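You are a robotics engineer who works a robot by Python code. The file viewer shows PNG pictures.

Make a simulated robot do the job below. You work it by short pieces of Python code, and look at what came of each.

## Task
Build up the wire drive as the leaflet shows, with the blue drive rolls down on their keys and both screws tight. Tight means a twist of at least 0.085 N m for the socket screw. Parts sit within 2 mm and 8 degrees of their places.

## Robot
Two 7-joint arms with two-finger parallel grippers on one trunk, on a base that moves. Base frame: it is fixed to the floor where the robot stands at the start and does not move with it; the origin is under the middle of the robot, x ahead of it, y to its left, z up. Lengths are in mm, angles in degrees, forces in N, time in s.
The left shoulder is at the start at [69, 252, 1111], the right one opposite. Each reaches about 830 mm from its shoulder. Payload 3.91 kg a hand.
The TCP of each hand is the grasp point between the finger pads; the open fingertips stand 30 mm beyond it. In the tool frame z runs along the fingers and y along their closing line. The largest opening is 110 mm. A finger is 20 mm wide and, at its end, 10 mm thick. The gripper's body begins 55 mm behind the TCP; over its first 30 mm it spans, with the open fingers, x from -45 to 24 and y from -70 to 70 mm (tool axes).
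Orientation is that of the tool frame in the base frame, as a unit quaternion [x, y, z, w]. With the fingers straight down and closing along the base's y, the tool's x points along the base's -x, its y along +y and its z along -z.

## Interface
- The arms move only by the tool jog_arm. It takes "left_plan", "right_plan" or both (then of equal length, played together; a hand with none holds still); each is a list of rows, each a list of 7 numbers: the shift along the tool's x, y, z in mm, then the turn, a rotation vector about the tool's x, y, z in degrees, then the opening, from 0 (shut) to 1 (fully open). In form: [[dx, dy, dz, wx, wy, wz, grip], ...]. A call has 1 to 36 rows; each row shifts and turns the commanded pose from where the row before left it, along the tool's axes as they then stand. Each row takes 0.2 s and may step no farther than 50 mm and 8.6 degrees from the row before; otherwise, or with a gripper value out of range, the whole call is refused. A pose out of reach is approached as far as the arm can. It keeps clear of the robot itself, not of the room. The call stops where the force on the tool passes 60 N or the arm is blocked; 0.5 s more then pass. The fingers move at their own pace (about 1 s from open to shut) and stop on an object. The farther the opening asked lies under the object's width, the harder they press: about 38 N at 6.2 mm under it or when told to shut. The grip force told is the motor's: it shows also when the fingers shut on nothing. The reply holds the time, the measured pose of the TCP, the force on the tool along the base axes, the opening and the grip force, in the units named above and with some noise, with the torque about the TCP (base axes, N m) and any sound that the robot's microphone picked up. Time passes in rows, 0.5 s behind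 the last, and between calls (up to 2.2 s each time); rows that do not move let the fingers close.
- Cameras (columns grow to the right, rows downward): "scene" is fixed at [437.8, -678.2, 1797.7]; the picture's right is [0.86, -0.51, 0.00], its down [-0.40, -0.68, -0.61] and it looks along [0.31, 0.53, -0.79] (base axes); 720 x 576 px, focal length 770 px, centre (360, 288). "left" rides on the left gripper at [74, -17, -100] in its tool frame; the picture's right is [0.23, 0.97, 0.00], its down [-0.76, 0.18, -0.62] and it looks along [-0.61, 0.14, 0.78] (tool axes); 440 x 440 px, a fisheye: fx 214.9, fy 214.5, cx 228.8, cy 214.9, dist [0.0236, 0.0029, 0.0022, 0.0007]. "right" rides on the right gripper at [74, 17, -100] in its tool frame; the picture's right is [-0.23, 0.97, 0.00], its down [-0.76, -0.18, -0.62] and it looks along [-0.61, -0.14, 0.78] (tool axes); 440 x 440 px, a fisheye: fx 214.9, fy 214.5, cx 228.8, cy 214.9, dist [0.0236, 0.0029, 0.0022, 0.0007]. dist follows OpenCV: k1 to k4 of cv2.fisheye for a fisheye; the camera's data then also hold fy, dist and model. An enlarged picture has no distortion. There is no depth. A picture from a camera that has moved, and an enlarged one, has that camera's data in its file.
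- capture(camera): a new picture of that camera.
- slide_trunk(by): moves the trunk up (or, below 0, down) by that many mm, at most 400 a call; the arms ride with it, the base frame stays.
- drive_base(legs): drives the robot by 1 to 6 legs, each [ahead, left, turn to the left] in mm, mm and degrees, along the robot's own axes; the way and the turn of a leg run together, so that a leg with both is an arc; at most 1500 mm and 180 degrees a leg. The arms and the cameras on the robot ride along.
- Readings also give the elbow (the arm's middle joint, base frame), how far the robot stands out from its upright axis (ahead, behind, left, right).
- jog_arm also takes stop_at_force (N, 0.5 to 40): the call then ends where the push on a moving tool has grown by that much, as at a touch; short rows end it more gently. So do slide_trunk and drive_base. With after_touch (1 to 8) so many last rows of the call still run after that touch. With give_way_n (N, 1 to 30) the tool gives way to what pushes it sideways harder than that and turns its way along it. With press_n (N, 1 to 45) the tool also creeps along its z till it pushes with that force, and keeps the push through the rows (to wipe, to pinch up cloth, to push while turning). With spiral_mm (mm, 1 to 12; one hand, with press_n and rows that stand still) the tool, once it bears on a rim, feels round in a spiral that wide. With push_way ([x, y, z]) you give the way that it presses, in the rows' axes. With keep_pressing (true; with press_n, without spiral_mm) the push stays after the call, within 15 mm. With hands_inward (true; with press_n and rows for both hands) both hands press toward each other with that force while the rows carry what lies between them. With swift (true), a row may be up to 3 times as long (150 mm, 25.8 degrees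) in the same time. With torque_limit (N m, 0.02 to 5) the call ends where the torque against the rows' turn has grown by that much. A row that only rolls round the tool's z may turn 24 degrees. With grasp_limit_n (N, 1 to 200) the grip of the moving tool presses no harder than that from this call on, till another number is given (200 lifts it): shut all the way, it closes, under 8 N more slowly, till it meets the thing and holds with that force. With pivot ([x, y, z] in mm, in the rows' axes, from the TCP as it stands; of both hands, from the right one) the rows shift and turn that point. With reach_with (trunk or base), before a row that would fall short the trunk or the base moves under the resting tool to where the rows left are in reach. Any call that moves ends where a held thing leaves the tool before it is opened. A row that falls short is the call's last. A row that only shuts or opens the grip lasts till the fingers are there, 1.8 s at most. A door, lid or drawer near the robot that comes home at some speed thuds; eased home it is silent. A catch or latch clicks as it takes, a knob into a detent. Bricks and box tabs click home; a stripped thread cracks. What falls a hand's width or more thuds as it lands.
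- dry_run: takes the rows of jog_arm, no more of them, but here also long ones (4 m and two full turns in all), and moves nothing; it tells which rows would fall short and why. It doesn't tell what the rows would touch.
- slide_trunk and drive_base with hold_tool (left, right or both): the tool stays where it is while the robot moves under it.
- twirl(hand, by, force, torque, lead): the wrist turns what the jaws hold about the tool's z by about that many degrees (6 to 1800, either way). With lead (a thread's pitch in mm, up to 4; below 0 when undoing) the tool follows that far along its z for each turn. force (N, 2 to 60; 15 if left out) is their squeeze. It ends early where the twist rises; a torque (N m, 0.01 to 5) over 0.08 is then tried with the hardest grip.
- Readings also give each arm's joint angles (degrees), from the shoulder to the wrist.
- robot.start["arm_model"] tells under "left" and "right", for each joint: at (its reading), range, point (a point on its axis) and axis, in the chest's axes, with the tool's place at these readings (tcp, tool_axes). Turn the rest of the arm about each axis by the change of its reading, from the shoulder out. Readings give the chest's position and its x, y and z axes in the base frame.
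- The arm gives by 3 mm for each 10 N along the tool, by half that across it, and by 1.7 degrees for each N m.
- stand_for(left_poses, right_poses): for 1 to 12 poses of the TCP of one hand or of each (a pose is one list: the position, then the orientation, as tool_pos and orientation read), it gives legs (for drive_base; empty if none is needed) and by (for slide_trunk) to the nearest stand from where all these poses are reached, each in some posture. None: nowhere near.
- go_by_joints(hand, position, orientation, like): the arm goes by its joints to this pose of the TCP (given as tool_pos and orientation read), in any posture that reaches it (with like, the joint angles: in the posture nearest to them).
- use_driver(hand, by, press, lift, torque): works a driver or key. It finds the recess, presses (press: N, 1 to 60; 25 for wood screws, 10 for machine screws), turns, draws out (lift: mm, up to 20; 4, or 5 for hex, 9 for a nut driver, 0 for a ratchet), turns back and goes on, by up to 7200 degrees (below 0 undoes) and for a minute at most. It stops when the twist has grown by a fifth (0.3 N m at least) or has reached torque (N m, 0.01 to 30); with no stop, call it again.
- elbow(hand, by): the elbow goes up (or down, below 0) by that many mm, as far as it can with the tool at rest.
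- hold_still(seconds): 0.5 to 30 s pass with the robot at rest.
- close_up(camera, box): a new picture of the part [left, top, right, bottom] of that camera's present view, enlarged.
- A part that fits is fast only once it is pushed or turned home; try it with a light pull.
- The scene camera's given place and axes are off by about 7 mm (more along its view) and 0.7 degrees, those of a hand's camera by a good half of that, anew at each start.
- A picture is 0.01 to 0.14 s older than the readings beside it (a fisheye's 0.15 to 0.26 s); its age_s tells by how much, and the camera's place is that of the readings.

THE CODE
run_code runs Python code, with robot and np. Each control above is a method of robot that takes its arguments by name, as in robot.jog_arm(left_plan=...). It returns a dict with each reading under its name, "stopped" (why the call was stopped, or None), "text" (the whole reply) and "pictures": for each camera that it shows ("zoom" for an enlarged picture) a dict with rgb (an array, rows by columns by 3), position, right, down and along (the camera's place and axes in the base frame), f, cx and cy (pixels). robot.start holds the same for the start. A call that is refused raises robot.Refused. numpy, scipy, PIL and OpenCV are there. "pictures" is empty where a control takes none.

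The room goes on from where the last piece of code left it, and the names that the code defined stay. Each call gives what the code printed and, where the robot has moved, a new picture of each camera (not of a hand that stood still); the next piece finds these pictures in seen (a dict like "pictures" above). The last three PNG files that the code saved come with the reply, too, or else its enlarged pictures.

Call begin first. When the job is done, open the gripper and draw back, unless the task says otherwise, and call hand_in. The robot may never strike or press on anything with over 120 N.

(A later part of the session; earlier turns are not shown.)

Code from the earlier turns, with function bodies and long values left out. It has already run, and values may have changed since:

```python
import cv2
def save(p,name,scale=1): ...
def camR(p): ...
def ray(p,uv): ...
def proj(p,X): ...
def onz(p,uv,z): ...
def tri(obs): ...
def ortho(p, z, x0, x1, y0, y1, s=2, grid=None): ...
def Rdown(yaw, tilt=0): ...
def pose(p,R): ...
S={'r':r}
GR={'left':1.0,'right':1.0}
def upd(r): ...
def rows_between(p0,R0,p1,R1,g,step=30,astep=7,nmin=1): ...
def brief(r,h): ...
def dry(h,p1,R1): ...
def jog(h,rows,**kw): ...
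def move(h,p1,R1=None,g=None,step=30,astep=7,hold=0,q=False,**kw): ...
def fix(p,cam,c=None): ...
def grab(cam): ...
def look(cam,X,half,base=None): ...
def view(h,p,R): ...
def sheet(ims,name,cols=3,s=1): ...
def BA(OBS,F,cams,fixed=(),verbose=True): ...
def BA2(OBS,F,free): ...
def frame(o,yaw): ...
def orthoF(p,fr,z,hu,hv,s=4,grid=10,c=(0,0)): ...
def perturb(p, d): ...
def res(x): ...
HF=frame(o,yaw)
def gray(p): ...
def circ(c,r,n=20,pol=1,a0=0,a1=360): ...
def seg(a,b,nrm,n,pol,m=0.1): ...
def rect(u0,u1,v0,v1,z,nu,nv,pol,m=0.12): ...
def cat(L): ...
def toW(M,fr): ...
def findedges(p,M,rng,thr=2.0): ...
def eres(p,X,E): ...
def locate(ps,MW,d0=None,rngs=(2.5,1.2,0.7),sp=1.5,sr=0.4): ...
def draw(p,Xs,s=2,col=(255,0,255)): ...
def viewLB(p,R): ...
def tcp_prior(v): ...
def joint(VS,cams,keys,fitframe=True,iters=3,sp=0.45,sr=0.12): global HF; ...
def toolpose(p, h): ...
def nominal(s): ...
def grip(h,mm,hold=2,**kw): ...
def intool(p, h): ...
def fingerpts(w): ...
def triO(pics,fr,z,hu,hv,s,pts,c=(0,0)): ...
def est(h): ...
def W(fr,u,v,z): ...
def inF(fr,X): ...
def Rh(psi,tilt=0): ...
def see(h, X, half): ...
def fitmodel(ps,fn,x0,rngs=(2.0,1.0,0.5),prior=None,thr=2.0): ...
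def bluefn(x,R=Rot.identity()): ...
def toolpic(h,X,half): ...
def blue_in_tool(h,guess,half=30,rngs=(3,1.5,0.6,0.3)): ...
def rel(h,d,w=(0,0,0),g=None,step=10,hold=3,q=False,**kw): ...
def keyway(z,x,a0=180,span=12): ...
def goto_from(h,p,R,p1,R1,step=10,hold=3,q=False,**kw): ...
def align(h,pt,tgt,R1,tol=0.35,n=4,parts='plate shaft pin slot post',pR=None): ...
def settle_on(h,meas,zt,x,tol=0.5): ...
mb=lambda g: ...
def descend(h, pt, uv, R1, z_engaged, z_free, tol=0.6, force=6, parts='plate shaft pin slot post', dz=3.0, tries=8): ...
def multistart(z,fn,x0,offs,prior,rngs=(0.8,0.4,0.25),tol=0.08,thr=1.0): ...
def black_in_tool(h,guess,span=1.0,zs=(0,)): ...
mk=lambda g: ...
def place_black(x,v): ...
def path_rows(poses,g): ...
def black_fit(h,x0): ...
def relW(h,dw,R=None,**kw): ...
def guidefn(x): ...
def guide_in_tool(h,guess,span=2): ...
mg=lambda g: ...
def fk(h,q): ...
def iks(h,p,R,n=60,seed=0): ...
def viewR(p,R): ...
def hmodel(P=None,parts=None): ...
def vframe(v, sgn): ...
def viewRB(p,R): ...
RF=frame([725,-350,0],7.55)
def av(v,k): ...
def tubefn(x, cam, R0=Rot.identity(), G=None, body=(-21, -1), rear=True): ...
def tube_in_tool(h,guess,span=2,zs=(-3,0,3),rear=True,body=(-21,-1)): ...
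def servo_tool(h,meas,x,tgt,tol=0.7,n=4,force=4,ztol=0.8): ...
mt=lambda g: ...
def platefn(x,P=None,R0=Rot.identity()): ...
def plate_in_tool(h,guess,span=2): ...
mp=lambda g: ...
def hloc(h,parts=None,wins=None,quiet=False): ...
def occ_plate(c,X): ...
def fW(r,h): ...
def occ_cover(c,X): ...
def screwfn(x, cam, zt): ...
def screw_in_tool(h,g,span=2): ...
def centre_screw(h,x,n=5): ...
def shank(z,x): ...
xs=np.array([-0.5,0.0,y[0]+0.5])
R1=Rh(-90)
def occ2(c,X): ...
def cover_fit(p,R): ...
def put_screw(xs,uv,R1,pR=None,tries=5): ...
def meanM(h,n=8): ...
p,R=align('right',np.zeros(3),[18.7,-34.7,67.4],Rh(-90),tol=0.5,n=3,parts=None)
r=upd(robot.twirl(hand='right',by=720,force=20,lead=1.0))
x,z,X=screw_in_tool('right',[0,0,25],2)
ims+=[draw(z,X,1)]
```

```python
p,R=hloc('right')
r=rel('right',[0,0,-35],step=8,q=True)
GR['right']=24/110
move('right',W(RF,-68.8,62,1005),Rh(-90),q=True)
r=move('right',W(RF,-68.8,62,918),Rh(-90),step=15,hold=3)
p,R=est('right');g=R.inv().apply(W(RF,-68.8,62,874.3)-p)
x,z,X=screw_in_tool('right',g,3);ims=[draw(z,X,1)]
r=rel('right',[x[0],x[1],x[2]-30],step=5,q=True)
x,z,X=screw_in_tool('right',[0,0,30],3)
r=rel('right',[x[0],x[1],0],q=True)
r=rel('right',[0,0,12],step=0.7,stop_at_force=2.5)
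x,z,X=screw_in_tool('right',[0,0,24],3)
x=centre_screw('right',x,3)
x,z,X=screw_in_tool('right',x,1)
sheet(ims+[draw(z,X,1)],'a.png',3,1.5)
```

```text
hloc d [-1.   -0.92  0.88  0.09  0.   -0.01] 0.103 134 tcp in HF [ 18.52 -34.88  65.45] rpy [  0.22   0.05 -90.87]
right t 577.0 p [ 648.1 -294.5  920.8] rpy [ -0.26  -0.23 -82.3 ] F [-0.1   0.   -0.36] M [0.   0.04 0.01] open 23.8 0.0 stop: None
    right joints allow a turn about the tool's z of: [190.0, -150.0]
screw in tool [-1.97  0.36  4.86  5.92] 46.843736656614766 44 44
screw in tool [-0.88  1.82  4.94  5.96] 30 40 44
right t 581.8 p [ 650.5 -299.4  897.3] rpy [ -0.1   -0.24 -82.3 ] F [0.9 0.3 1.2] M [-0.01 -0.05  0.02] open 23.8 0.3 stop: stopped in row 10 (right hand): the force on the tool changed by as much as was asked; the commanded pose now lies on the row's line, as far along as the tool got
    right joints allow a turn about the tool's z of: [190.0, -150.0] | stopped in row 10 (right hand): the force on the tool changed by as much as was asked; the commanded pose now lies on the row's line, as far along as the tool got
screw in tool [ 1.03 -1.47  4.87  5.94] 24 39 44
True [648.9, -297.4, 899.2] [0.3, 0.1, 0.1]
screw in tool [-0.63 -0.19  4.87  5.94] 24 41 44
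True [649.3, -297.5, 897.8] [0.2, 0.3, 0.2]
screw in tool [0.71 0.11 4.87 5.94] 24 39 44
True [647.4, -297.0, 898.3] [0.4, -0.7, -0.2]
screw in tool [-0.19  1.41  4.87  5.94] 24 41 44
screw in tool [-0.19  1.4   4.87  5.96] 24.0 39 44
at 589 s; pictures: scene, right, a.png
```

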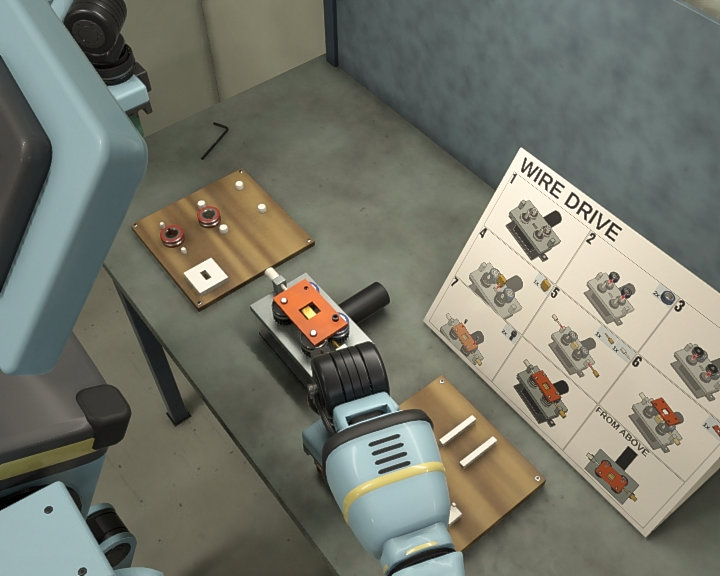

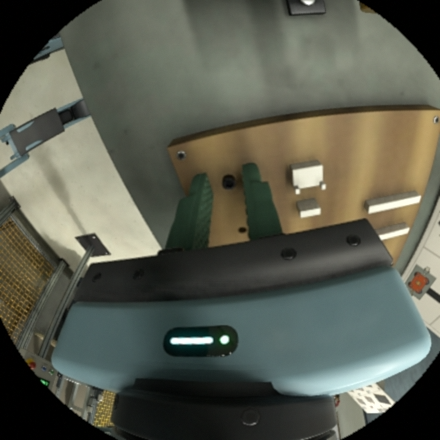

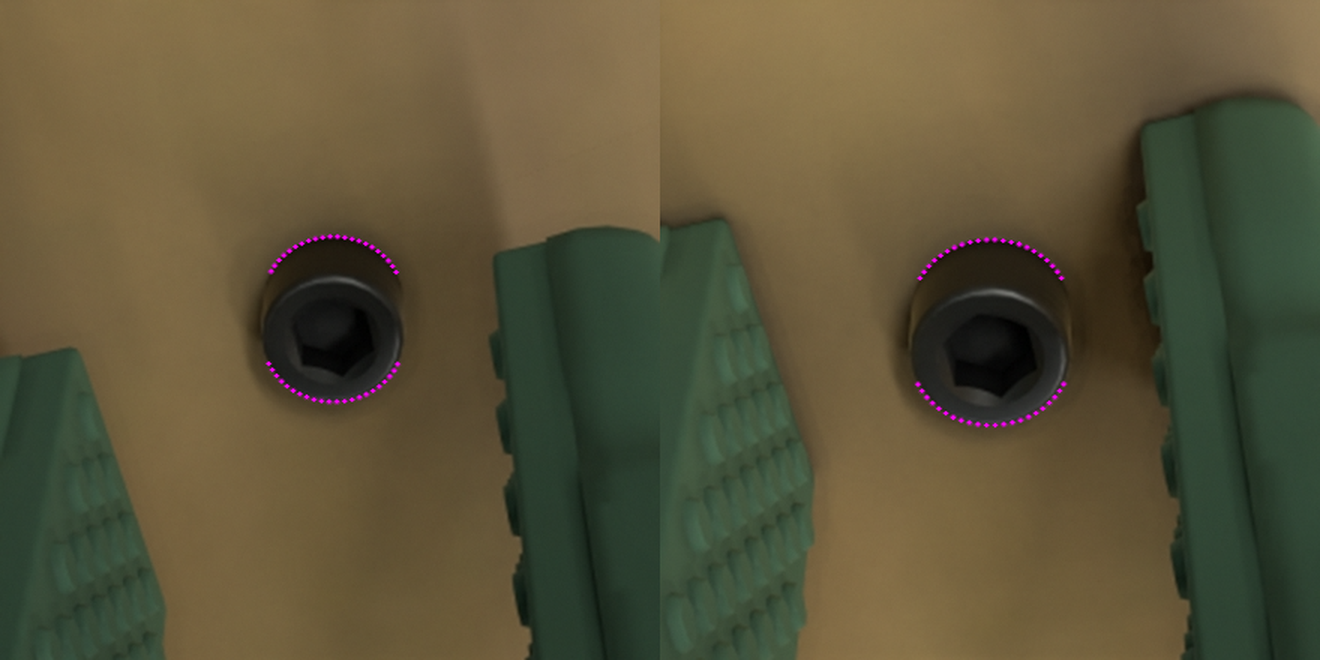

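```python
r=jog('right',[[0,0,-0.5,0,0,0,GR['right']],[0,1.1,0,0,0,0,GR['right']],[0,0,0,0,0,0,GR['right']],[0,0,0,0,0,0,GR['right']]])
x,z,X=screw_in_tool('right',[0,0.3,24.4],1.5)
r=grip('right',0,3,grasp_limit_n=38)
r=rel('right',[0,0,-22],step=1.5,stop_at_force=8);assert not r['stopped']
r=rel('right',[0,0,-30],step=10)
x,z,X=screw_in_tool('right',[x[0],0,24.4],1);y,X2=shank(z,x);im0=draw(z,np.r_[X,X2],1)
xs=np.array([x[0],0.0,y[0]+0.5]);print(xs)
assert 41<xs[2]<46 and r['right_opening']>7.5
r=rel('right',[0,0,-65],step=20,q=True)
move('right',W(HF,18.63,34.73,62)-R1.apply(xs),R1,q=True)
r=move('right',W(HF,18.63,34.73,42)-R1.apply(xs),R1,step=10,hold=3,stop_at_force=4)
WINS=[((0,25,5),85),((0,52,25),48)]
p,R=hloc('right');xc,XC=cover_fit(p,R);print('tip',inF(HF,p+R.apply(xs)))
sheet([im0]+[draw(q,np.r_[S['MW'][0],XC],1) for q in S['ps']],'a.png',3,1.3)
```

```text
screw in tool [0.17 0.49 4.89 5.96] 24.4 41 44
right t 590.8 p [ 647.9 -297.1  899.2] rpy [ -0.26  -0.23 -82.3 ] F [-0.09  0.15  0.18] M [-0.01  0.01 -0.04] open 8.0 37.8 stop: None
    right joints allow a turn about the tool's z of: [190.0, -150.0]
right t 594.6 p [ 649.8 -297.6  921.1] rpy [ -0.26  -0.23 -82.3 ] F [-0.04 -0.04  0.25] M [ 0.   -0.01 -0.01] open 8.1 38.2 stop: None
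    right joints allow a turn about the tool's z of: [190.0, -150.0]
right t 595.9 p [ 651.5 -296.4  951. ] rpy [ -0.26  -0.23 -82.3 ] F [ 0.1  -0.22 -0.1 ] M [ 0.   -0.04  0.01] open 8.2 37.9 stop: None
    right joints allow a turn about the tool's z of: [190.0, -150.0]
screw in tool [-0.54  0.29  4.95  5.9 ] 24.4 18 44
shank end z [42.83  0.41] 16 16
[-0.54  0.   43.33]
right t 601.2 p [711.5 -58.6 996.5] rpy [ -0.24   0.1  -82.3 ] F [-0.52  0.    0.01] M [-0.01 -0.02 -0.04] open 8.4 38.2 stop: None
    right joints allow a turn about the tool's z of: [190.0, -150.0]
hloc d [-0.78 -1.38  1.18  0.09  0.01  0.07] 0.07 119 tcp in HF [17.66 33.25 88.21] rpy [ -0.16   0.3  -89.83]
cover [ 0.12  0.01 33.6 ] [ 0.8  -1.23 -0.4 ] 0.038 84
tip [17.54 32.94 44.88]
at 601 s; pictures: scene, right, a.png
```

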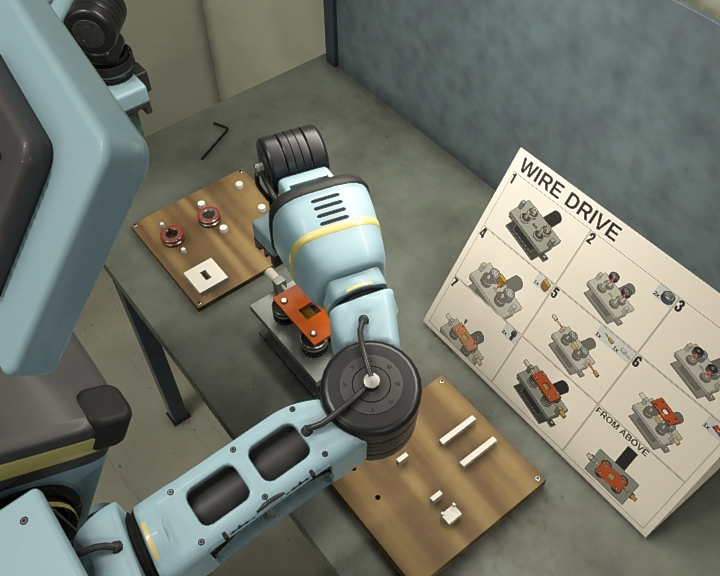

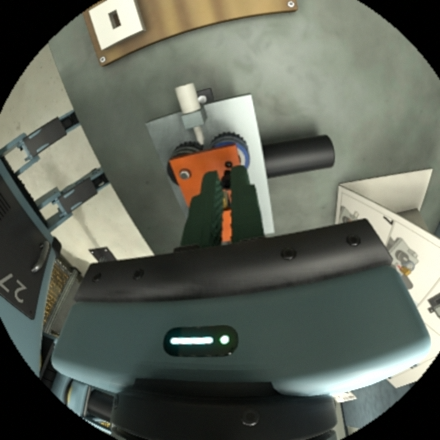

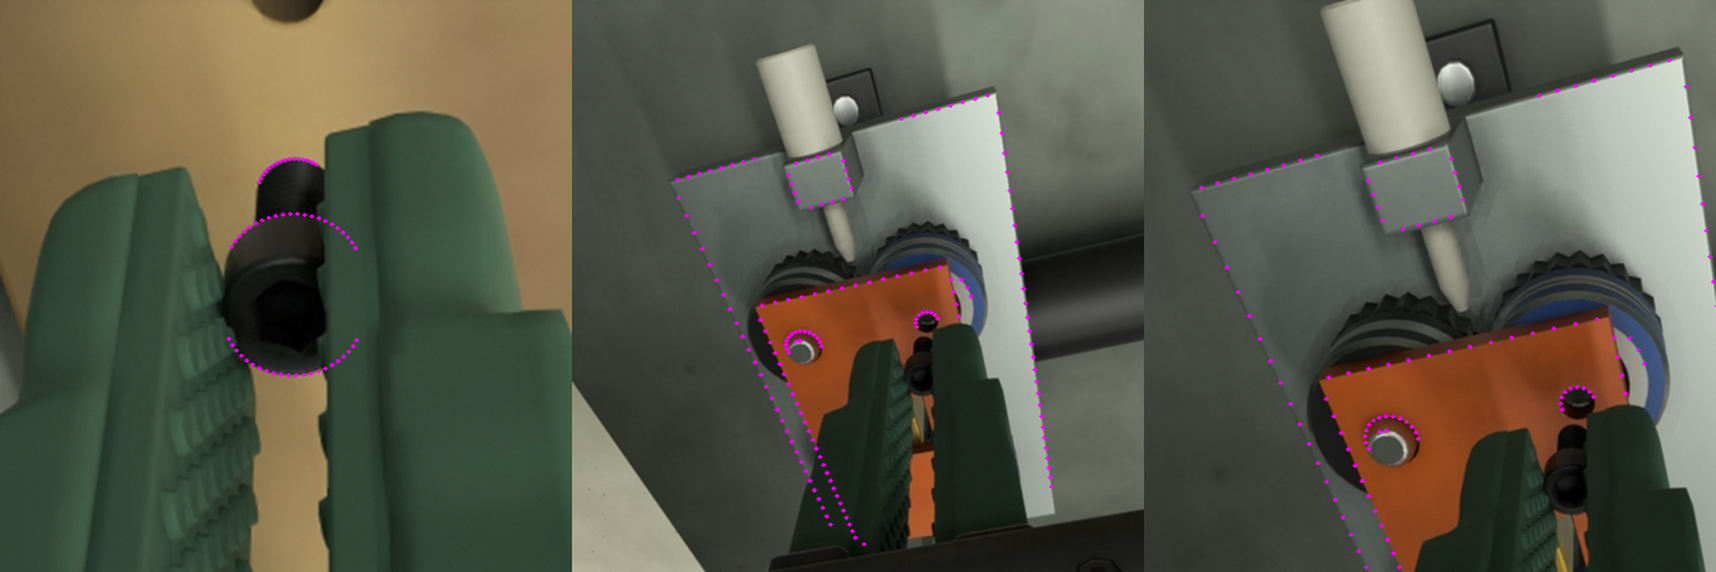

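```python
def put_screw(xs,uv,R1,pR=None,tries=5,zh=36.0):
    for k in range(tries):
        p,R=align('right',xs,[uv[0],uv[1],zh],R1,tol=0.45,n=4,parts=None,pR=pR);pR=None
        r=rel('right',[0,0,6.5],step=0.6,hold=3,stop_at_force=2.5,q=True)
        p,R=hloc('right',quiet=True);q=inF(HF,p+R.apply(xs));print('tip',q,fW(r,'right'),r['stopped'] is not None)
        if q[2]<31.5: return p,R,True
        r=rel('right',[0,0,-2],q=True)
    return p,R,False
xs[1]=0.25
p,R,ok=put_screw(xs,[18.95,34.6],R1,(p,R))
x,z,X=screw_in_tool('right',[xs[0],0,24.4],1);ims=[draw(z,X,1)]
if ok:
    q=inF(HF,p+R.apply(xs))
    r=relW('right',[0.6*(18.8-q[0]),0.6*(34.7-q[1]),-8],R,step=0.6,hold=3,stop_at_force=4)
    p,R=hloc('right',quiet=True);q=inF(HF,p+R.apply(xs));print('tip',q,fW(r,'right'))
    x,z,X=screw_in_tool('right',[xs[0],0,24.4],1);ims+=[draw(z,X,1)]
sheet(ims,'a.png',3,1.5)
```

```text
err [-1.16 -1.66  8.88] 0.38
hloc d [ 0.71 -0.41  0.66  0.03  0.17 -0.07] 0.059 103 tcp in HF [21.25 34.78 79.97] rpy [ -0.06   0.09 -90.24]
  err [ 2.5  -0.28  0.64] 0.27
hloc d [-0.33 -0.91  0.92  0.16  0.02  0.04] 0.062 125 tcp in HF [17.23 34.5  79.97] rpy [  0.05   0.11 -90.14]
  err [-1.44 -0.55  0.64] 0.18
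hloc d [-0.27 -1.3   1.3   0.15 -0.01 -0.04] 0.065 100 tcp in HF [18.79 34.62 80.05] rpy [  0.03   0.07 -89.67]
  err [ 0.11 -0.46  0.72] 0.34
hloc d [-0.48 -1.33  0.21  0.16  0.03  0.02] 0.056 111 tcp in HF [18.85 36.   78.79] rpy [ -0.31  -0.29 -90.14]
  err [-0.09  0.65 -0.54] 0.45
tip [18.43 35.08 28.45] [ 0.49 -0.15 -0.08] False
screw in tool [-0.69  0.1   4.77  5.87] 24.4 21 44
right t 610.5 p [711.8 -55.8 977.7] rpy [ -0.28  -0.55 -82.62] F [-0.2 -0.3  0.2] M [-0.04  0.04  0.02] open 8.4 37.9 stop: stopped in row 11 (right hand): the force on the tool changed by as much as was asked; the commanded pose now lies on the row's line, as far along as the tool got
    right joints allow a turn about the tool's z of: [190.0, -150.0] | stopped in row 11 (right hand): the force on the tool changed by as much as was asked; the commanded pose now lies on the row's line, as far along as the tool got
tip [18.69 35.1  24.9 ] [-0.24 -0.27  0.2 ]
screw in tool [-0.61  0.4   5.29  5.94] 24.4 16 44
at 610 s; pictures: scene, right, a.png
```

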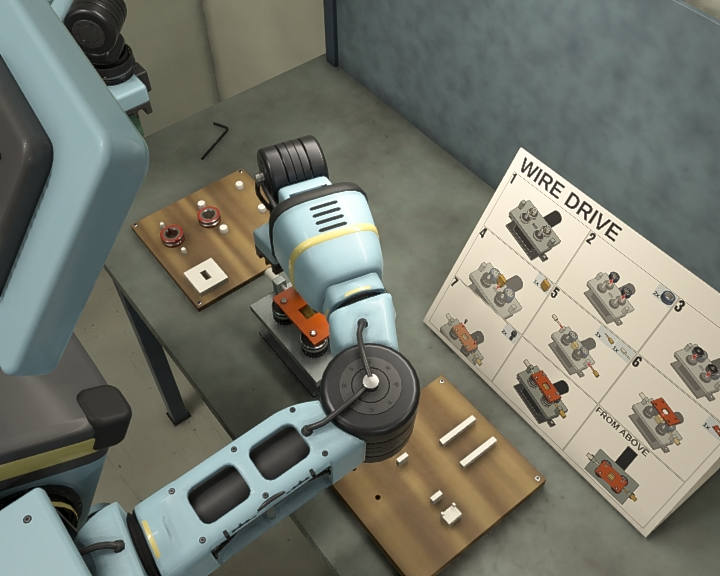

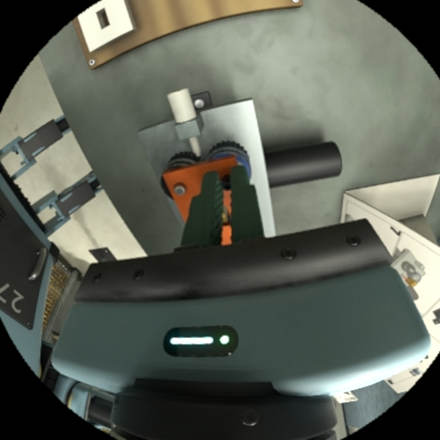

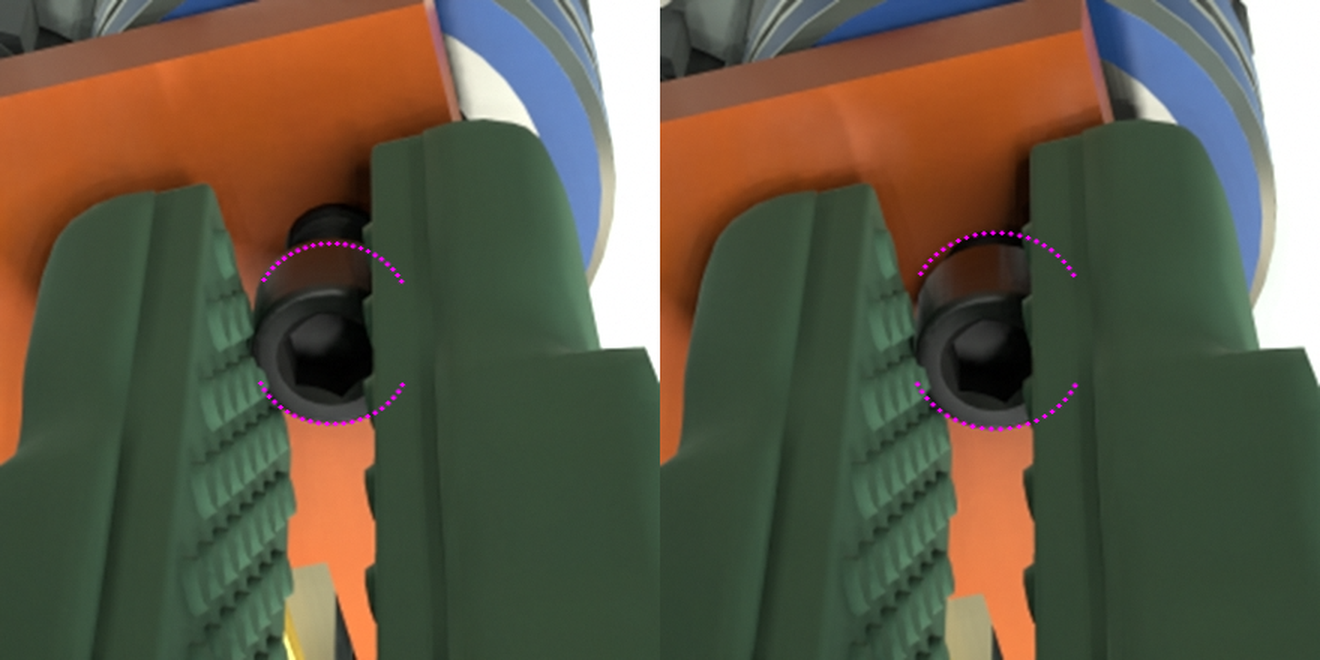

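```python
ims=[z['rgb']]
r=jog('right',[[0,0,0,0,0,0,0]]*4+[[0,0,0,0,0,7.5,0]]*23+[[0,0,0,0,0,0,0]]*2,press_n=3,pivot=[-0.6,0,0],torque_limit=0.12);brief(r,'right')
x,z,X=screw_in_tool('right',[xs[0],0,24.3],1);ims.append(z['rgb'])
p,R=hloc('right',wins=[((0,0,5),100),((0,0,30),58)]);zt=inF(HF,p)[2]
r=grip('right',18,2)
p,R=est('right')
r=move('right',p+[0,0,0.8],Rh(-180),hold=1,q=True)
r=move('right',p+[0,0,0.8],Rh(-90),hold=3,q=True)
p,R=align('right',np.zeros(3),[18.7,34.8,zt+0.8],Rh(-90),tol=0.5,n=3,parts=None)
x,z,X=screw_in_tool('right',[0,0,24.3+inF(HF,p)[2]-zt],1);ims+=[draw(z,X,1)]
r=upd(robot.twirl(hand='right',by=720,force=20,lead=1.0));brief(r,'right');GR['right']=r['right_opening']/110
x,z,X=screw_in_tool('right',[0,0,25],2);ims+=[draw(z,X,1)]
p,R=hloc('right')
sheet(ims,'a.png',2,1.5)
```

```text
right t 616.4 p [711.2 -58.3 976.7] rpy [  0.22   0.46 104.54] F [ 0.12 -3.07  3.13] M [-0.13 -0.06 -0.03] open 8.4 38.5 stop: None
    right joints allow a turn about the tool's z of: [10.0, -320.0]
screw in tool [-0.87  0.15  4.89  5.89] 24.3 21 44
hloc d [-1.06 -0.69  0.14  0.03 -0.68  0.18] 0.153 192 tcp in HF [18.11 34.43 67.32] rpy [-0.38  0.64 97.33]
right t 617.8 p [711.2 -58.4 976.7] rpy [  0.22   0.46 104.38] F [0.19 0.14 0.11] M [ 0.06 -0.01  0.  ] open 18.3 0.1 stop: None
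    right joints allow a turn about the tool's z of: [10.0, -320.0]
hloc d [-0.56 -2.08  0.98  0.16  0.07  0.18] 0.075 112 tcp in HF [17.62 34.14 70.26] rpy [  0.13   0.39 -90.07]
  err [-1.08 -0.66  2.14] 0.41
hloc d [ 0.21 -1.77  1.68  0.21 -0.07 -0.01] 0.063 114 tcp in HF [19.46 34.36 67.69] rpy [ -0.2    0.   -90.18]
  err [ 0.76 -0.44 -0.43] 0.26
hloc d [-0.44 -1.55  1.4   0.19  0.03  0.01] 0.063 118 tcp in HF [18.67 34.98 67.61] rpy [ -0.2    0.05 -90.18]
  err [-0.03  0.18 -0.52] 0.27
screw in tool [-0.44  0.09  4.92  6.86] 24.58226613534002 31 44
right t 667.5 p [711.8 -58.5 974.2] rpy [  0.31  -0.18 -82.94] F [ 0.05 -0.01  0.2 ] M [0.02 0.03 0.  ] open 16.3 0.0 stop: None
    fingers rolled: 720.0 | strokes: 6
screw in tool [0.32 0.03 4.94 5.92] 25 33 44
hloc d [-0.77 -0.94  1.53  0.17 -0.   -0.  ] 0.051 113 tcp in HF [18.31 34.11 65.72] rpy [  0.44   0.   -90.52]
at 668 s; pictures: scene, right, a.png
```

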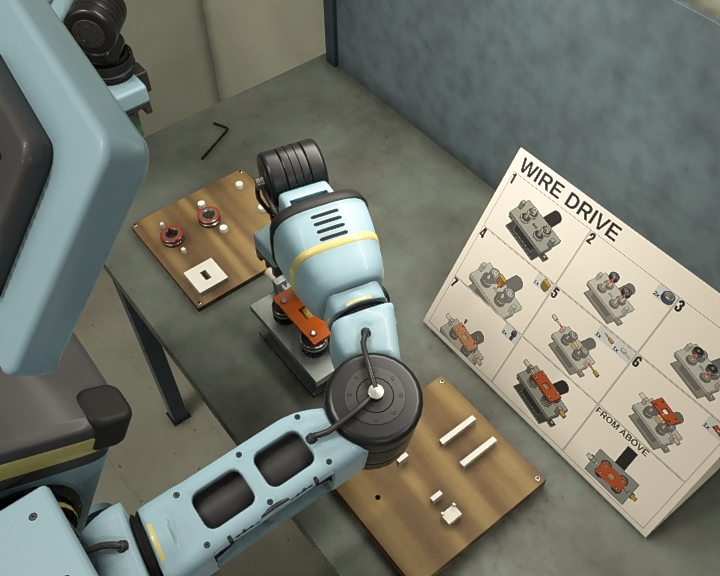

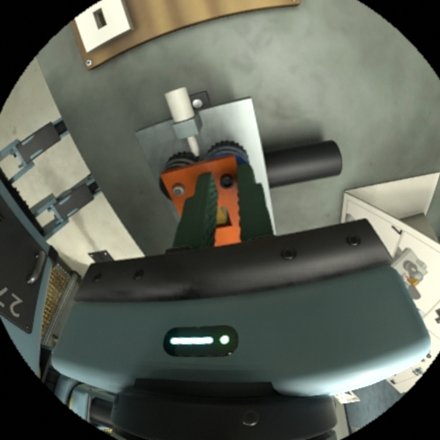

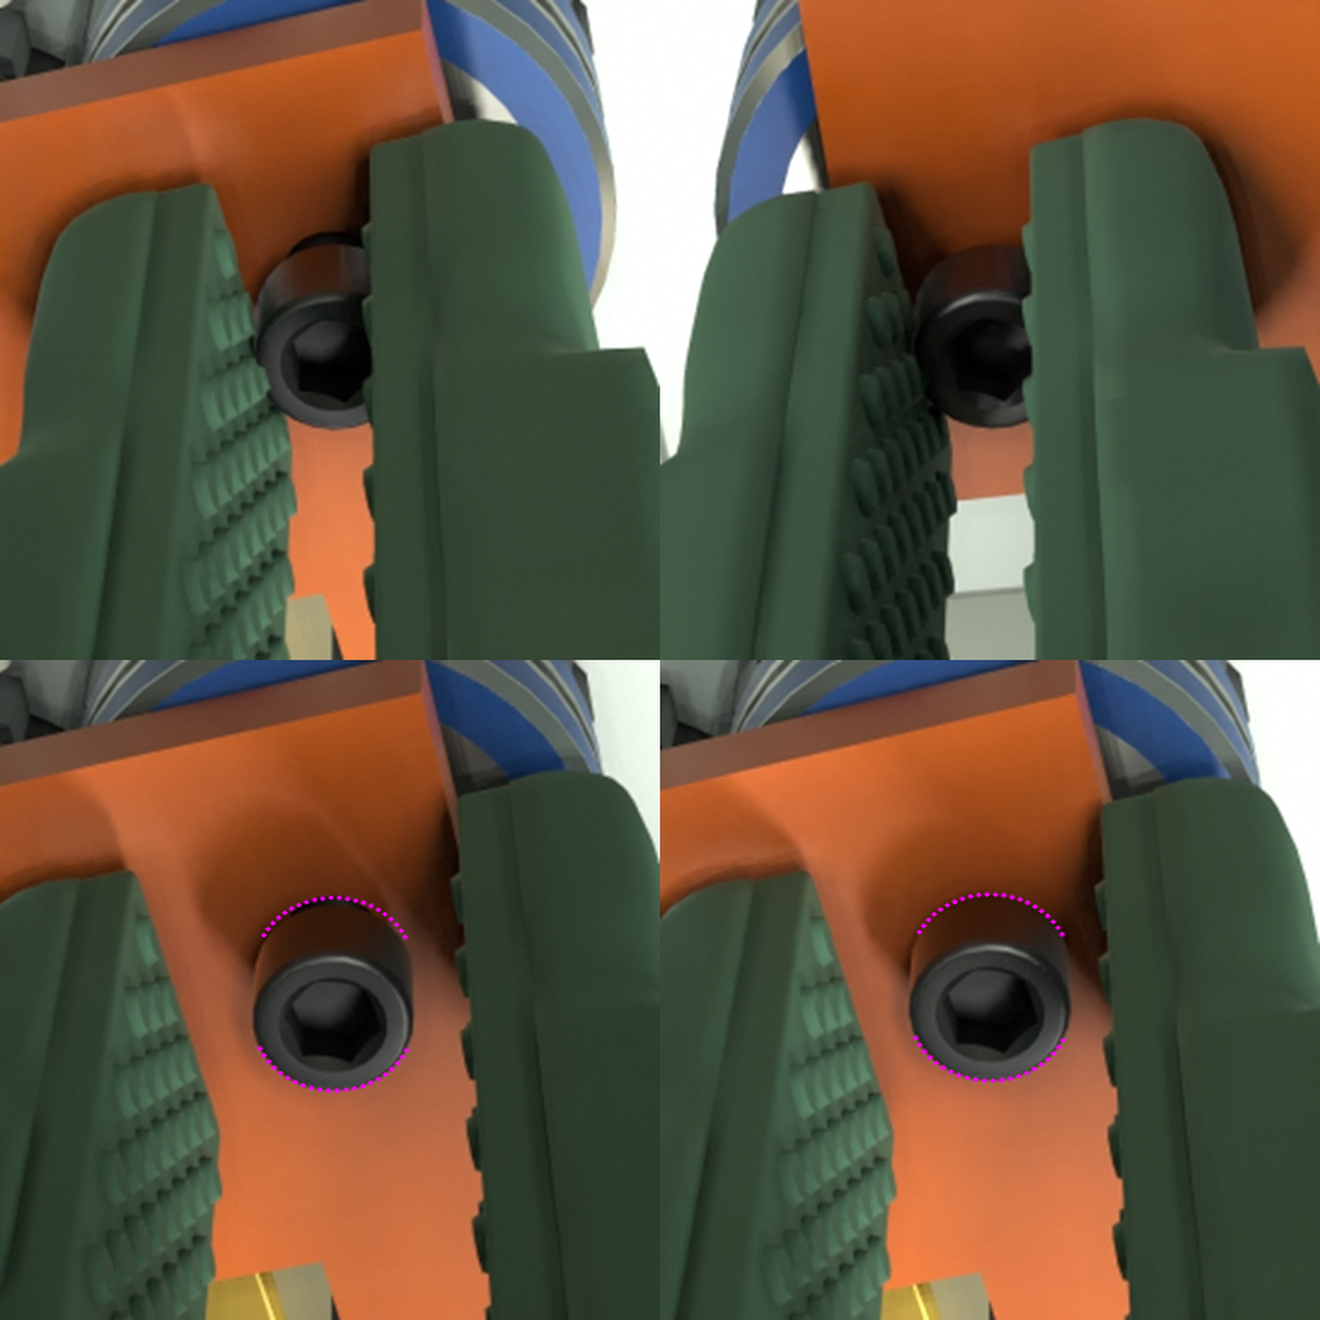

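```python
r=jog('right',[[0,0,0,0,0,0,GR['right']]]*2,grasp_limit_n=200)
r=upd(robot.twirl(hand='right',by=900,force=25,lead=0.5,torque=0.14));brief(r,'right');GR['right']=r['right_opening']/110
x,z,X=screw_in_tool('right',[0,0,25.5],2)
p,R=hloc('right')
sheet([draw(z,X,2)],'a.png')
```

```text
right t 723.7 p [711.2 -56.3 972.3] rpy [  0.16  -0.01 -83.84] F [ 0.13 -0.02 -0.08] M [ 0.02  0.   -0.02] open 15.7 0.0 stop: None
    fingers rolled: 900.0 | strokes: 7
screw in tool [-0.79 -0.01  4.92  5.89] 25.5 40 44
hloc d [-0.51 -1.77  1.64  0.15  0.    0.05] 0.056 100 tcp in HF [18.49 34.74 64.26] rpy [  0.19   0.33 -91.28]
at 724 s; pictures: scene, a.png
```

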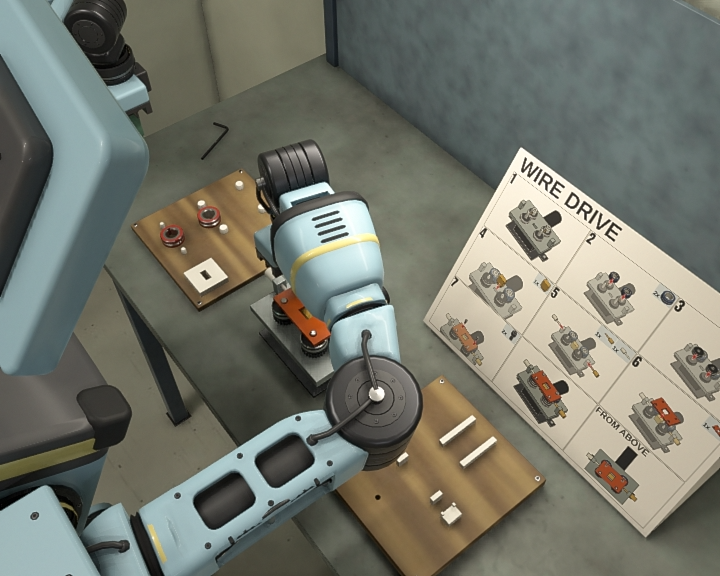

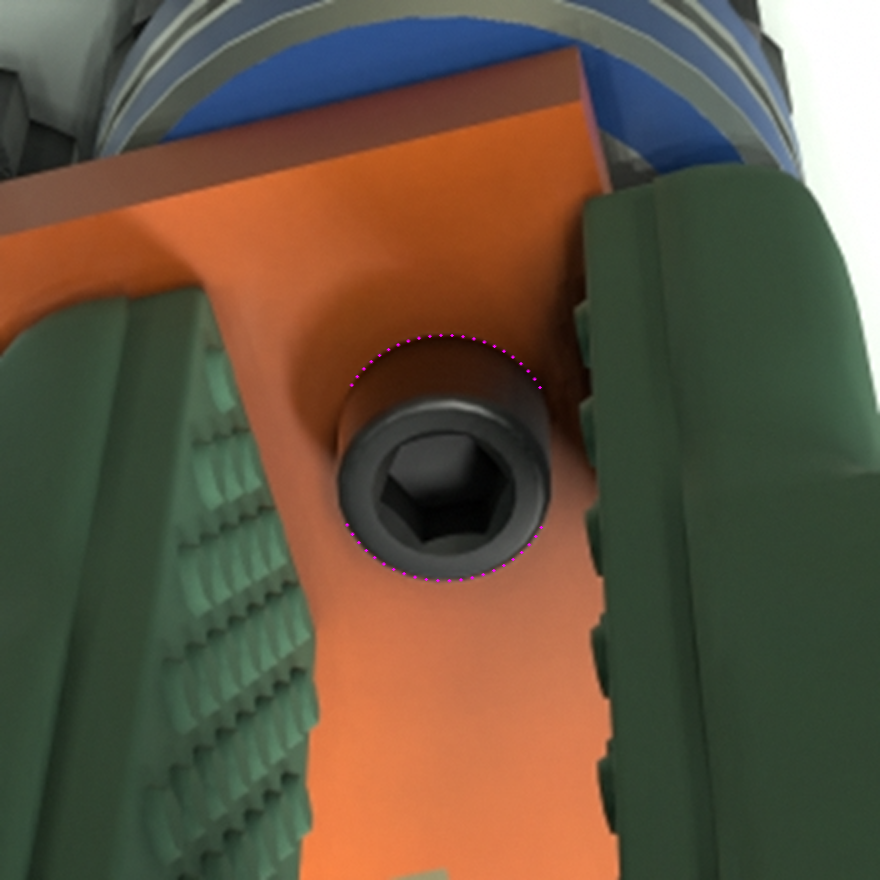

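```python
def hexfn(x,zt):
    L=[]
    for k in range(6):
        a=np.radians(x[2]+60*k);n=np.array([np.cos(a),np.sin(a),0]);t=np.array([-n[1],n[0],0]);c=np.array([x[0],x[1],zt])+n*x[3]
        L.append(seg(c-t*1.45,c+t*1.45,n,8,1,.15))
    return cat(L)
def hexangle(h,zt=25.2,g=(0,0)):
    x,z,X=screw_in_tool(h,[g[0],g[1],zt],1.5)
    fn=lambda y:hexfn(y,zt+0.4)
    y,n,N=multistart(z,fn,[x[0],x[1],0,2.53],[np.array([0,0,a]) for a in range(0,60,6)],[.15,.15,30,.05],rngs=(.35,.2,.15),tol=0.07,thr=0.5)
    R=est(h)[1];d=HF[1].inv().apply(R.apply([np.cos(np.radians(y[2])),np.sin(np.radians(y[2])),0]));a=np.degrees(np.arctan2(d[1],d[0]))%60
    print('hex angle (world, mod 60)',round(a,1),n,N)
    return a,cv2.resize(draw(z,fn(y)[0],2)[240:640,240:640],None,fx=1.2,fy=1.2)
a0,im0=hexangle('right')
r=grip('right',0,3)
for lim in (0.06,0.09,0.12):
    r=jog('right',[[0,0,0,0,0,2.0,0]]*12,torque_limit=lim);brief(r,'right')
    if not r['stopped']:break
r=grip('right',17,2)
a1,im1=hexangle('right')
sheet([im0,im1],'a.png',2)
```

```text
screw in tool [-0.63  0.02  4.91  5.9 ] 25.2 40 44
hex angle (world, mod 60) 24.9 28 48
right t 724.9 p [711.2 -56.3 972.4] rpy [  0.16  -0.01 -83.84] F [0.24 0.35 0.21] M [-0.01  0.02  0.02] open 8.8 37.8 stop: None
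    right joints allow a turn about the tool's z of: [190.0, -150.0]
right t 725.7 p [711.2 -56.3 972.4] rpy [  0.17   0.15 -84.25] F [1.1 0.3 0.2] M [-0.04 -0.01 -0.03] open 9.1 38.0 stop: stopped in row 2 (right hand): the torque grew by the amount asked; the commanded pose is now the measured one
    right joints allow a turn about the tool's z of: [180.0, -150.0] | stopped in row 2 (right hand): the torque grew by the amount asked; the commanded pose is now the measured one
right t 726.5 p [711.2 -56.3 972.4] rpy [  0.25   0.07 -85.38] F [ 0.6 -1.1  1.3] M [0.01 0.05 0.02] open 9.1 38.2 stop: stopped in row 2 (right hand): the torque grew by the amount asked; the commanded pose is now the measured one
    right joints allow a turn about the tool's z of: [180.0, -160.0] | stopped in row 2 (right hand): the torque grew by the amount asked; the commanded pose is now the measured one
right t 729.6 p [711.3 -56.4 972.3] rpy [   0.23    0.12 -109.54] F [-0.8 -0.7  2.7] M [-0.03 -0.03  0.03] open 8.4 37.9 stop: None
    right joints allow a turn about the tool's z of: [160.0, -180.0]
right t 730.5 p [711.2 -56.4 972.2] rpy [   0.16    0.03 -109.54] F [ 0.38 -0.13  2.47] M [-0.01  0.04  0.01] open 17.0 0.2 stop: None
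    right joints allow a turn about the tool's z of: [160.0, -180.0]
screw in tool [-0.45  0.07  4.89  5.89] 25.2 43 44
hex angle (world, mod 60) 24.0 37 48
at 731 s; pictures: scene, right, a.png
```

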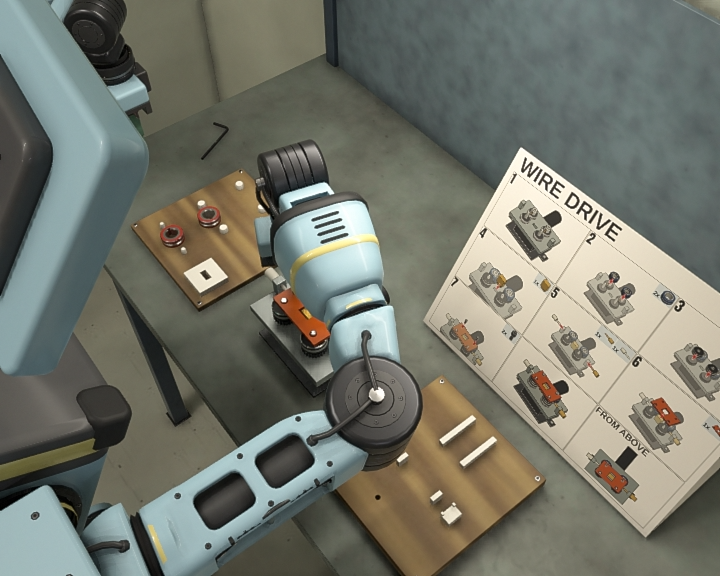

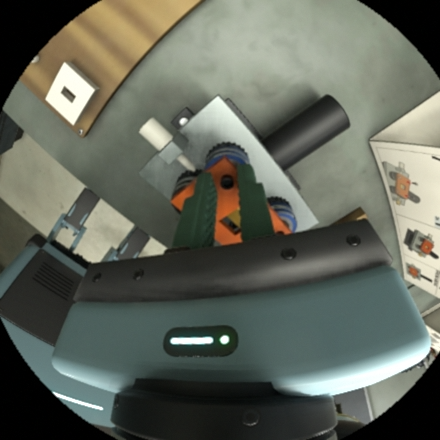

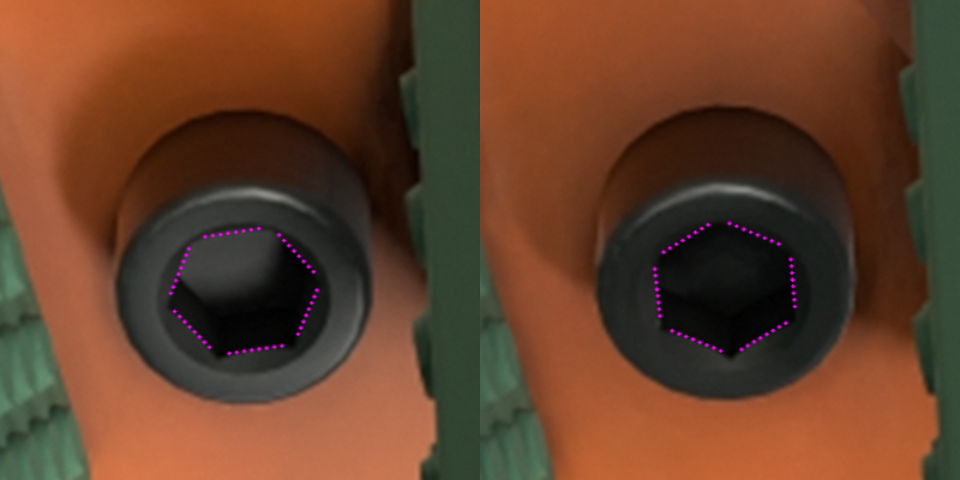

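```python
r=rel('right',[0,0,-1.5],q=True)
p,R=hloc('right')
p,R=align('right',np.zeros(3),[18.6,34.7,64.9],Rh(-90),tol=0.5,n=3,parts=None,pR=(p,R))
g=GR['right']
for lim,s_ in ((0.02,1),(0.02,-1),(0.03,1),(0.03,-1)):
    r=jog('right',[[0,0,0,0,0,s_*1.0,g]]*8,torque_limit=lim);print('free air',lim,r['stopped'])
p,R=hloc('right')
```

```text
hloc d [-0.68 -1.51  1.1   0.22 -0.02  0.03] 0.044 102 tcp in HF [18.24 34.51 64.38] rpy [   0.17    0.37 -117.09]
  err [-0.36 -0.19 -0.52] 27.09
hloc d [ 0.38 -1.01  1.64  0.06 -0.05  0.01] 0.065 102 tcp in HF [18.9  35.45 66.01] rpy [  0.1   -0.04 -89.62]
  err [0.3  0.75 1.11] 0.4
hloc d [-0.44 -1.32  1.34  0.11 -0.02 -0.08] 0.069 110 tcp in HF [19.4  33.88 64.82] rpy [ -0.28   0.29 -90.21]
  err [ 0.8  -0.82 -0.08] 0.45
hloc d [-0.8  -1.98  0.82  0.17 -0.12  0.03] 0.057 105 tcp in HF [18.29 34.73 64.7 ] rpy [  0.1   -0.05 -90.15]
  err [-0.31  0.03 -0.2 ] 0.18
free air 0.02 None
free air 0.02 None
free air 0.03 None
free air 0.03 None
hloc d [-1.17 -1.53  1.41  0.14  0.01 -0.83] 0.056 87 tcp in HF [18.19 35.24 64.62] rpy [  0.05  -0.08 -91.09]
at 743 s; pictures: scene, right, 1437_zoom.png, 1444_zoom.png, 1445_zoom.png
```

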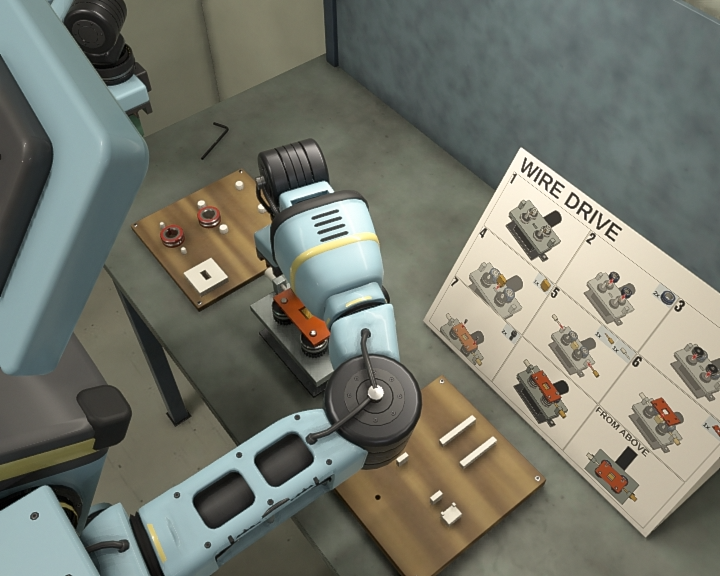

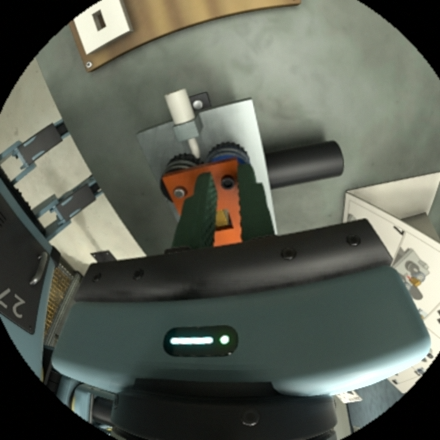

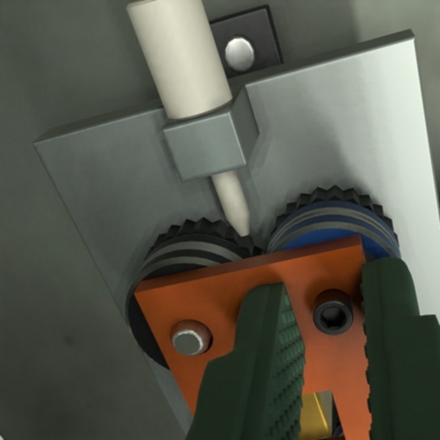

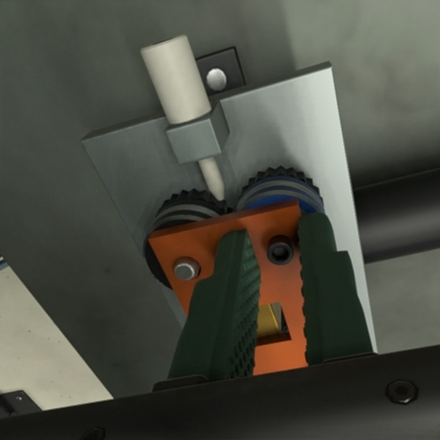

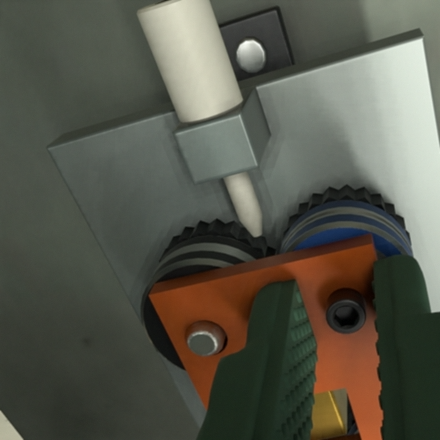

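```python
def ladder(lims,rate=2.0,n=8):
    for lim in lims:
        r=jog('right',[[0,0,0,0,0,0,0]]*5)
        r=jog('right',[[0,0,0,0,0,rate,0]]*n,torque_limit=lim)
        print(lim,'reached' if r['stopped'] else 'NOT reached',(r['stopped'] or '')[:18],r['right_force'],r['right_opening'],[l for l in r['text'].split('\n') if 'heard' in l])
        if not r['stopped']:break
a0,im0=hexangle('right')
r=grip('right',0,3)
ladder((0.07,0.085,0.09,0.095,0.10,0.105,0.11,0.115,0.12))
r=grip('right',17,2)
a1,im1=hexangle('right')
sheet([im0,im1],'a.png',2)
```

```text
screw in tool [-0.7   0.46  4.9   5.9 ] 25.2 41 44
hex angle (world, mod 60) 25.2 29 48
right t 743.7 p [712.5 -56.3 973.2] rpy [  0.05  -0.41 -82.62] F [-1.36 -0.15 -0.07] M [-0.03  0.02  0.04] open 8.9 38.4 stop: None
    right joints allow a turn about the tool's z of: [190.0, -150.0]
0.07 reached stopped in row 2 ( [-1.2, -0.4, -1.2] 8.9 []
0.085 reached stopped in row 3 ( [-0.2, 0.1, 0.9] 8.9 []
0.09 reached stopped in row 2 ( [0.5, -0.1, 0.2] 8.9 []
0.095 reached stopped in row 3 ( [0.1, 0.5, 0.2] 8.7 []
0.1 NOT reached  [-3.1, 0.4, -0.9] 8.7 []
right t 756.0 p [714.7 -58.3 973.4] rpy [  -0.28   -0.36 -103.23] F [-0.5   0.18 -0.21] M [0.03 0.01 0.01] open 16.8 0.0 stop: None
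    right joints allow a turn about the tool's z of: [170.0, -170.0]
screw in tool [ 0.5  -1.07  4.88  5.88] 25.2 43 44
hex angle (world, mod 60) 21.8 39 48
at 756 s; pictures: scene, right, a.png
```

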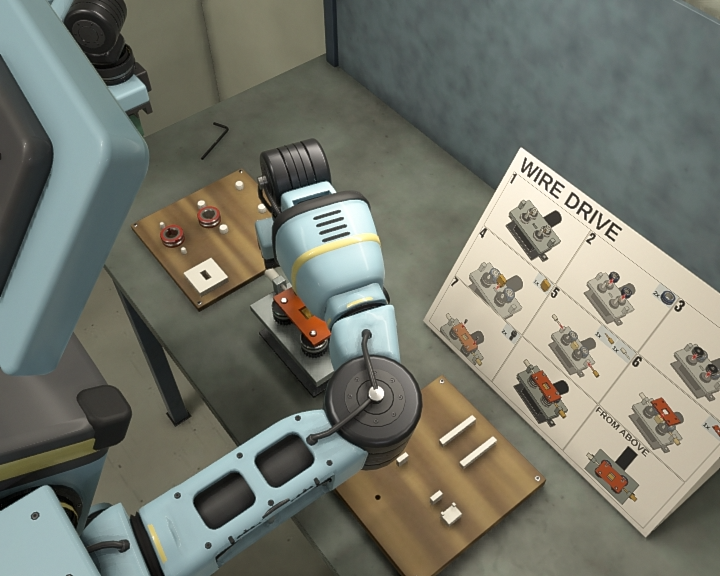

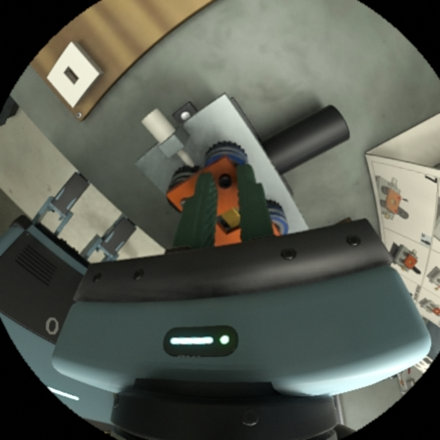

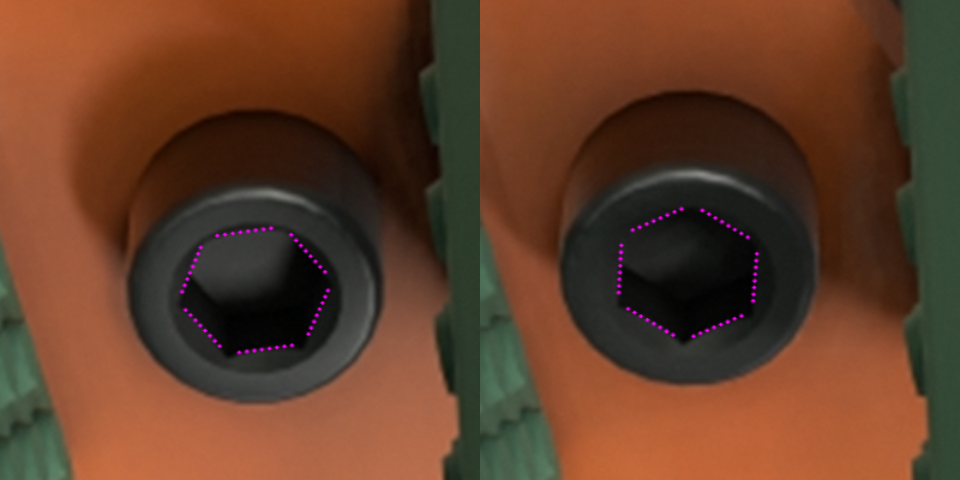

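```python
r=rel('right',[0,0,-20],step=8,q=True)
GR['right']=18/110
r=move('right',W(HF,18.7,-34.7,84),Rh(-90),hold=2,q=True)
WINS=[((0,10,5),85),((0,-20,30),48)]
p,R=align('right',np.zeros(3),[18.7,-34.7,74],Rh(-90),tol=1.0,n=2,parts=None)
p,R=align('right',np.zeros(3),[18.7,-34.7,65.8],Rh(-90),tol=0.5,n=3,parts=None,pR=(p,R))
r=upd(robot.twirl(hand='right',by=900,force=38,lead=0.4,torque=0.09));brief(r,'right');GR['right']=r['right_opening']/110
p,R=hloc('right')
a0,im0=hexangle('right',inF(HF,p)[2]-39.2)
sheet([im0],'a.png',2)
```

```text
hloc d [-0.88 -1.32  0.81  0.19  0.07  0.04] 0.059 134 tcp in HF [ 17.13 -34.51  88.65] rpy [ -0.12   0.03 -89.91]
  err [-1.57  0.19 14.65] 0.16
hloc d [-0.42 -0.61  1.31  0.09  0.06  0.07] 0.083 125 tcp in HF [ 19.69 -34.82  72.74] rpy [  0.02  -0.08 -90.14]
  err [ 0.99 -0.12 -1.26] 0.15
hloc d [-0.87 -1.28  1.    0.04 -0.04 -0.03] 0.089 130 tcp in HF [ 19.69 -34.58  73.79] rpy [  0.05  -0.13 -90.15]
  err [ 0.99  0.12 -0.21] 0.2
  err [0.99 0.12 7.99] 0.2
hloc d [-0.05 -1.16  1.45  0.14 -0.08  0.1 ] 0.096 138 tcp in HF [ 17.49 -36.05  65.69] rpy [  0.06  -0.09 -90.08]
  err [-1.21 -1.35 -0.11] 0.13
hloc d [-0.24 -0.06  1.36  0.13 -0.12  0.19] 0.088 132 tcp in HF [ 19.23 -34.34  65.81] rpy [  0.31   0.26 -89.6 ]
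  err [0.53 0.36 0.01] 0.57
hloc d [ 0.13 -0.54  1.23  0.02 -0.04 -0.02] 0.087 135 tcp in HF [ 18.56 -33.79  65.13] rpy [ -0.09  -0.33 -90.35]
  err [-0.14  0.91 -0.67] 0.49
right t 798.1 p [ 721.5 -126.3  973.2] rpy [  -0.25   -0.33 -173.  ] F [ 0.02 -0.26 -0.13] M [0.02 0.02 0.02] open 16.3 0.0 stop: the twist at the wrist rose to the torque asked for
    fingers rolled: 467.0 | strokes: 5 | stopped: the twist at the wrist rose to the torque asked for
hloc d [ 0.01  0.18  1.79 -0.25  0.01  0.07] 0.046 90 tcp in HF [ 19.06 -34.67  64.91] rpy [  0.05  -0.5  179.64]
screw in tool [-0.41  0.02  4.9   5.9 ] 25.713764943811995 40 44
hex angle (world, mod 60) 33.9 31 48
at 798 s; pictures: scene, right, a.png
```

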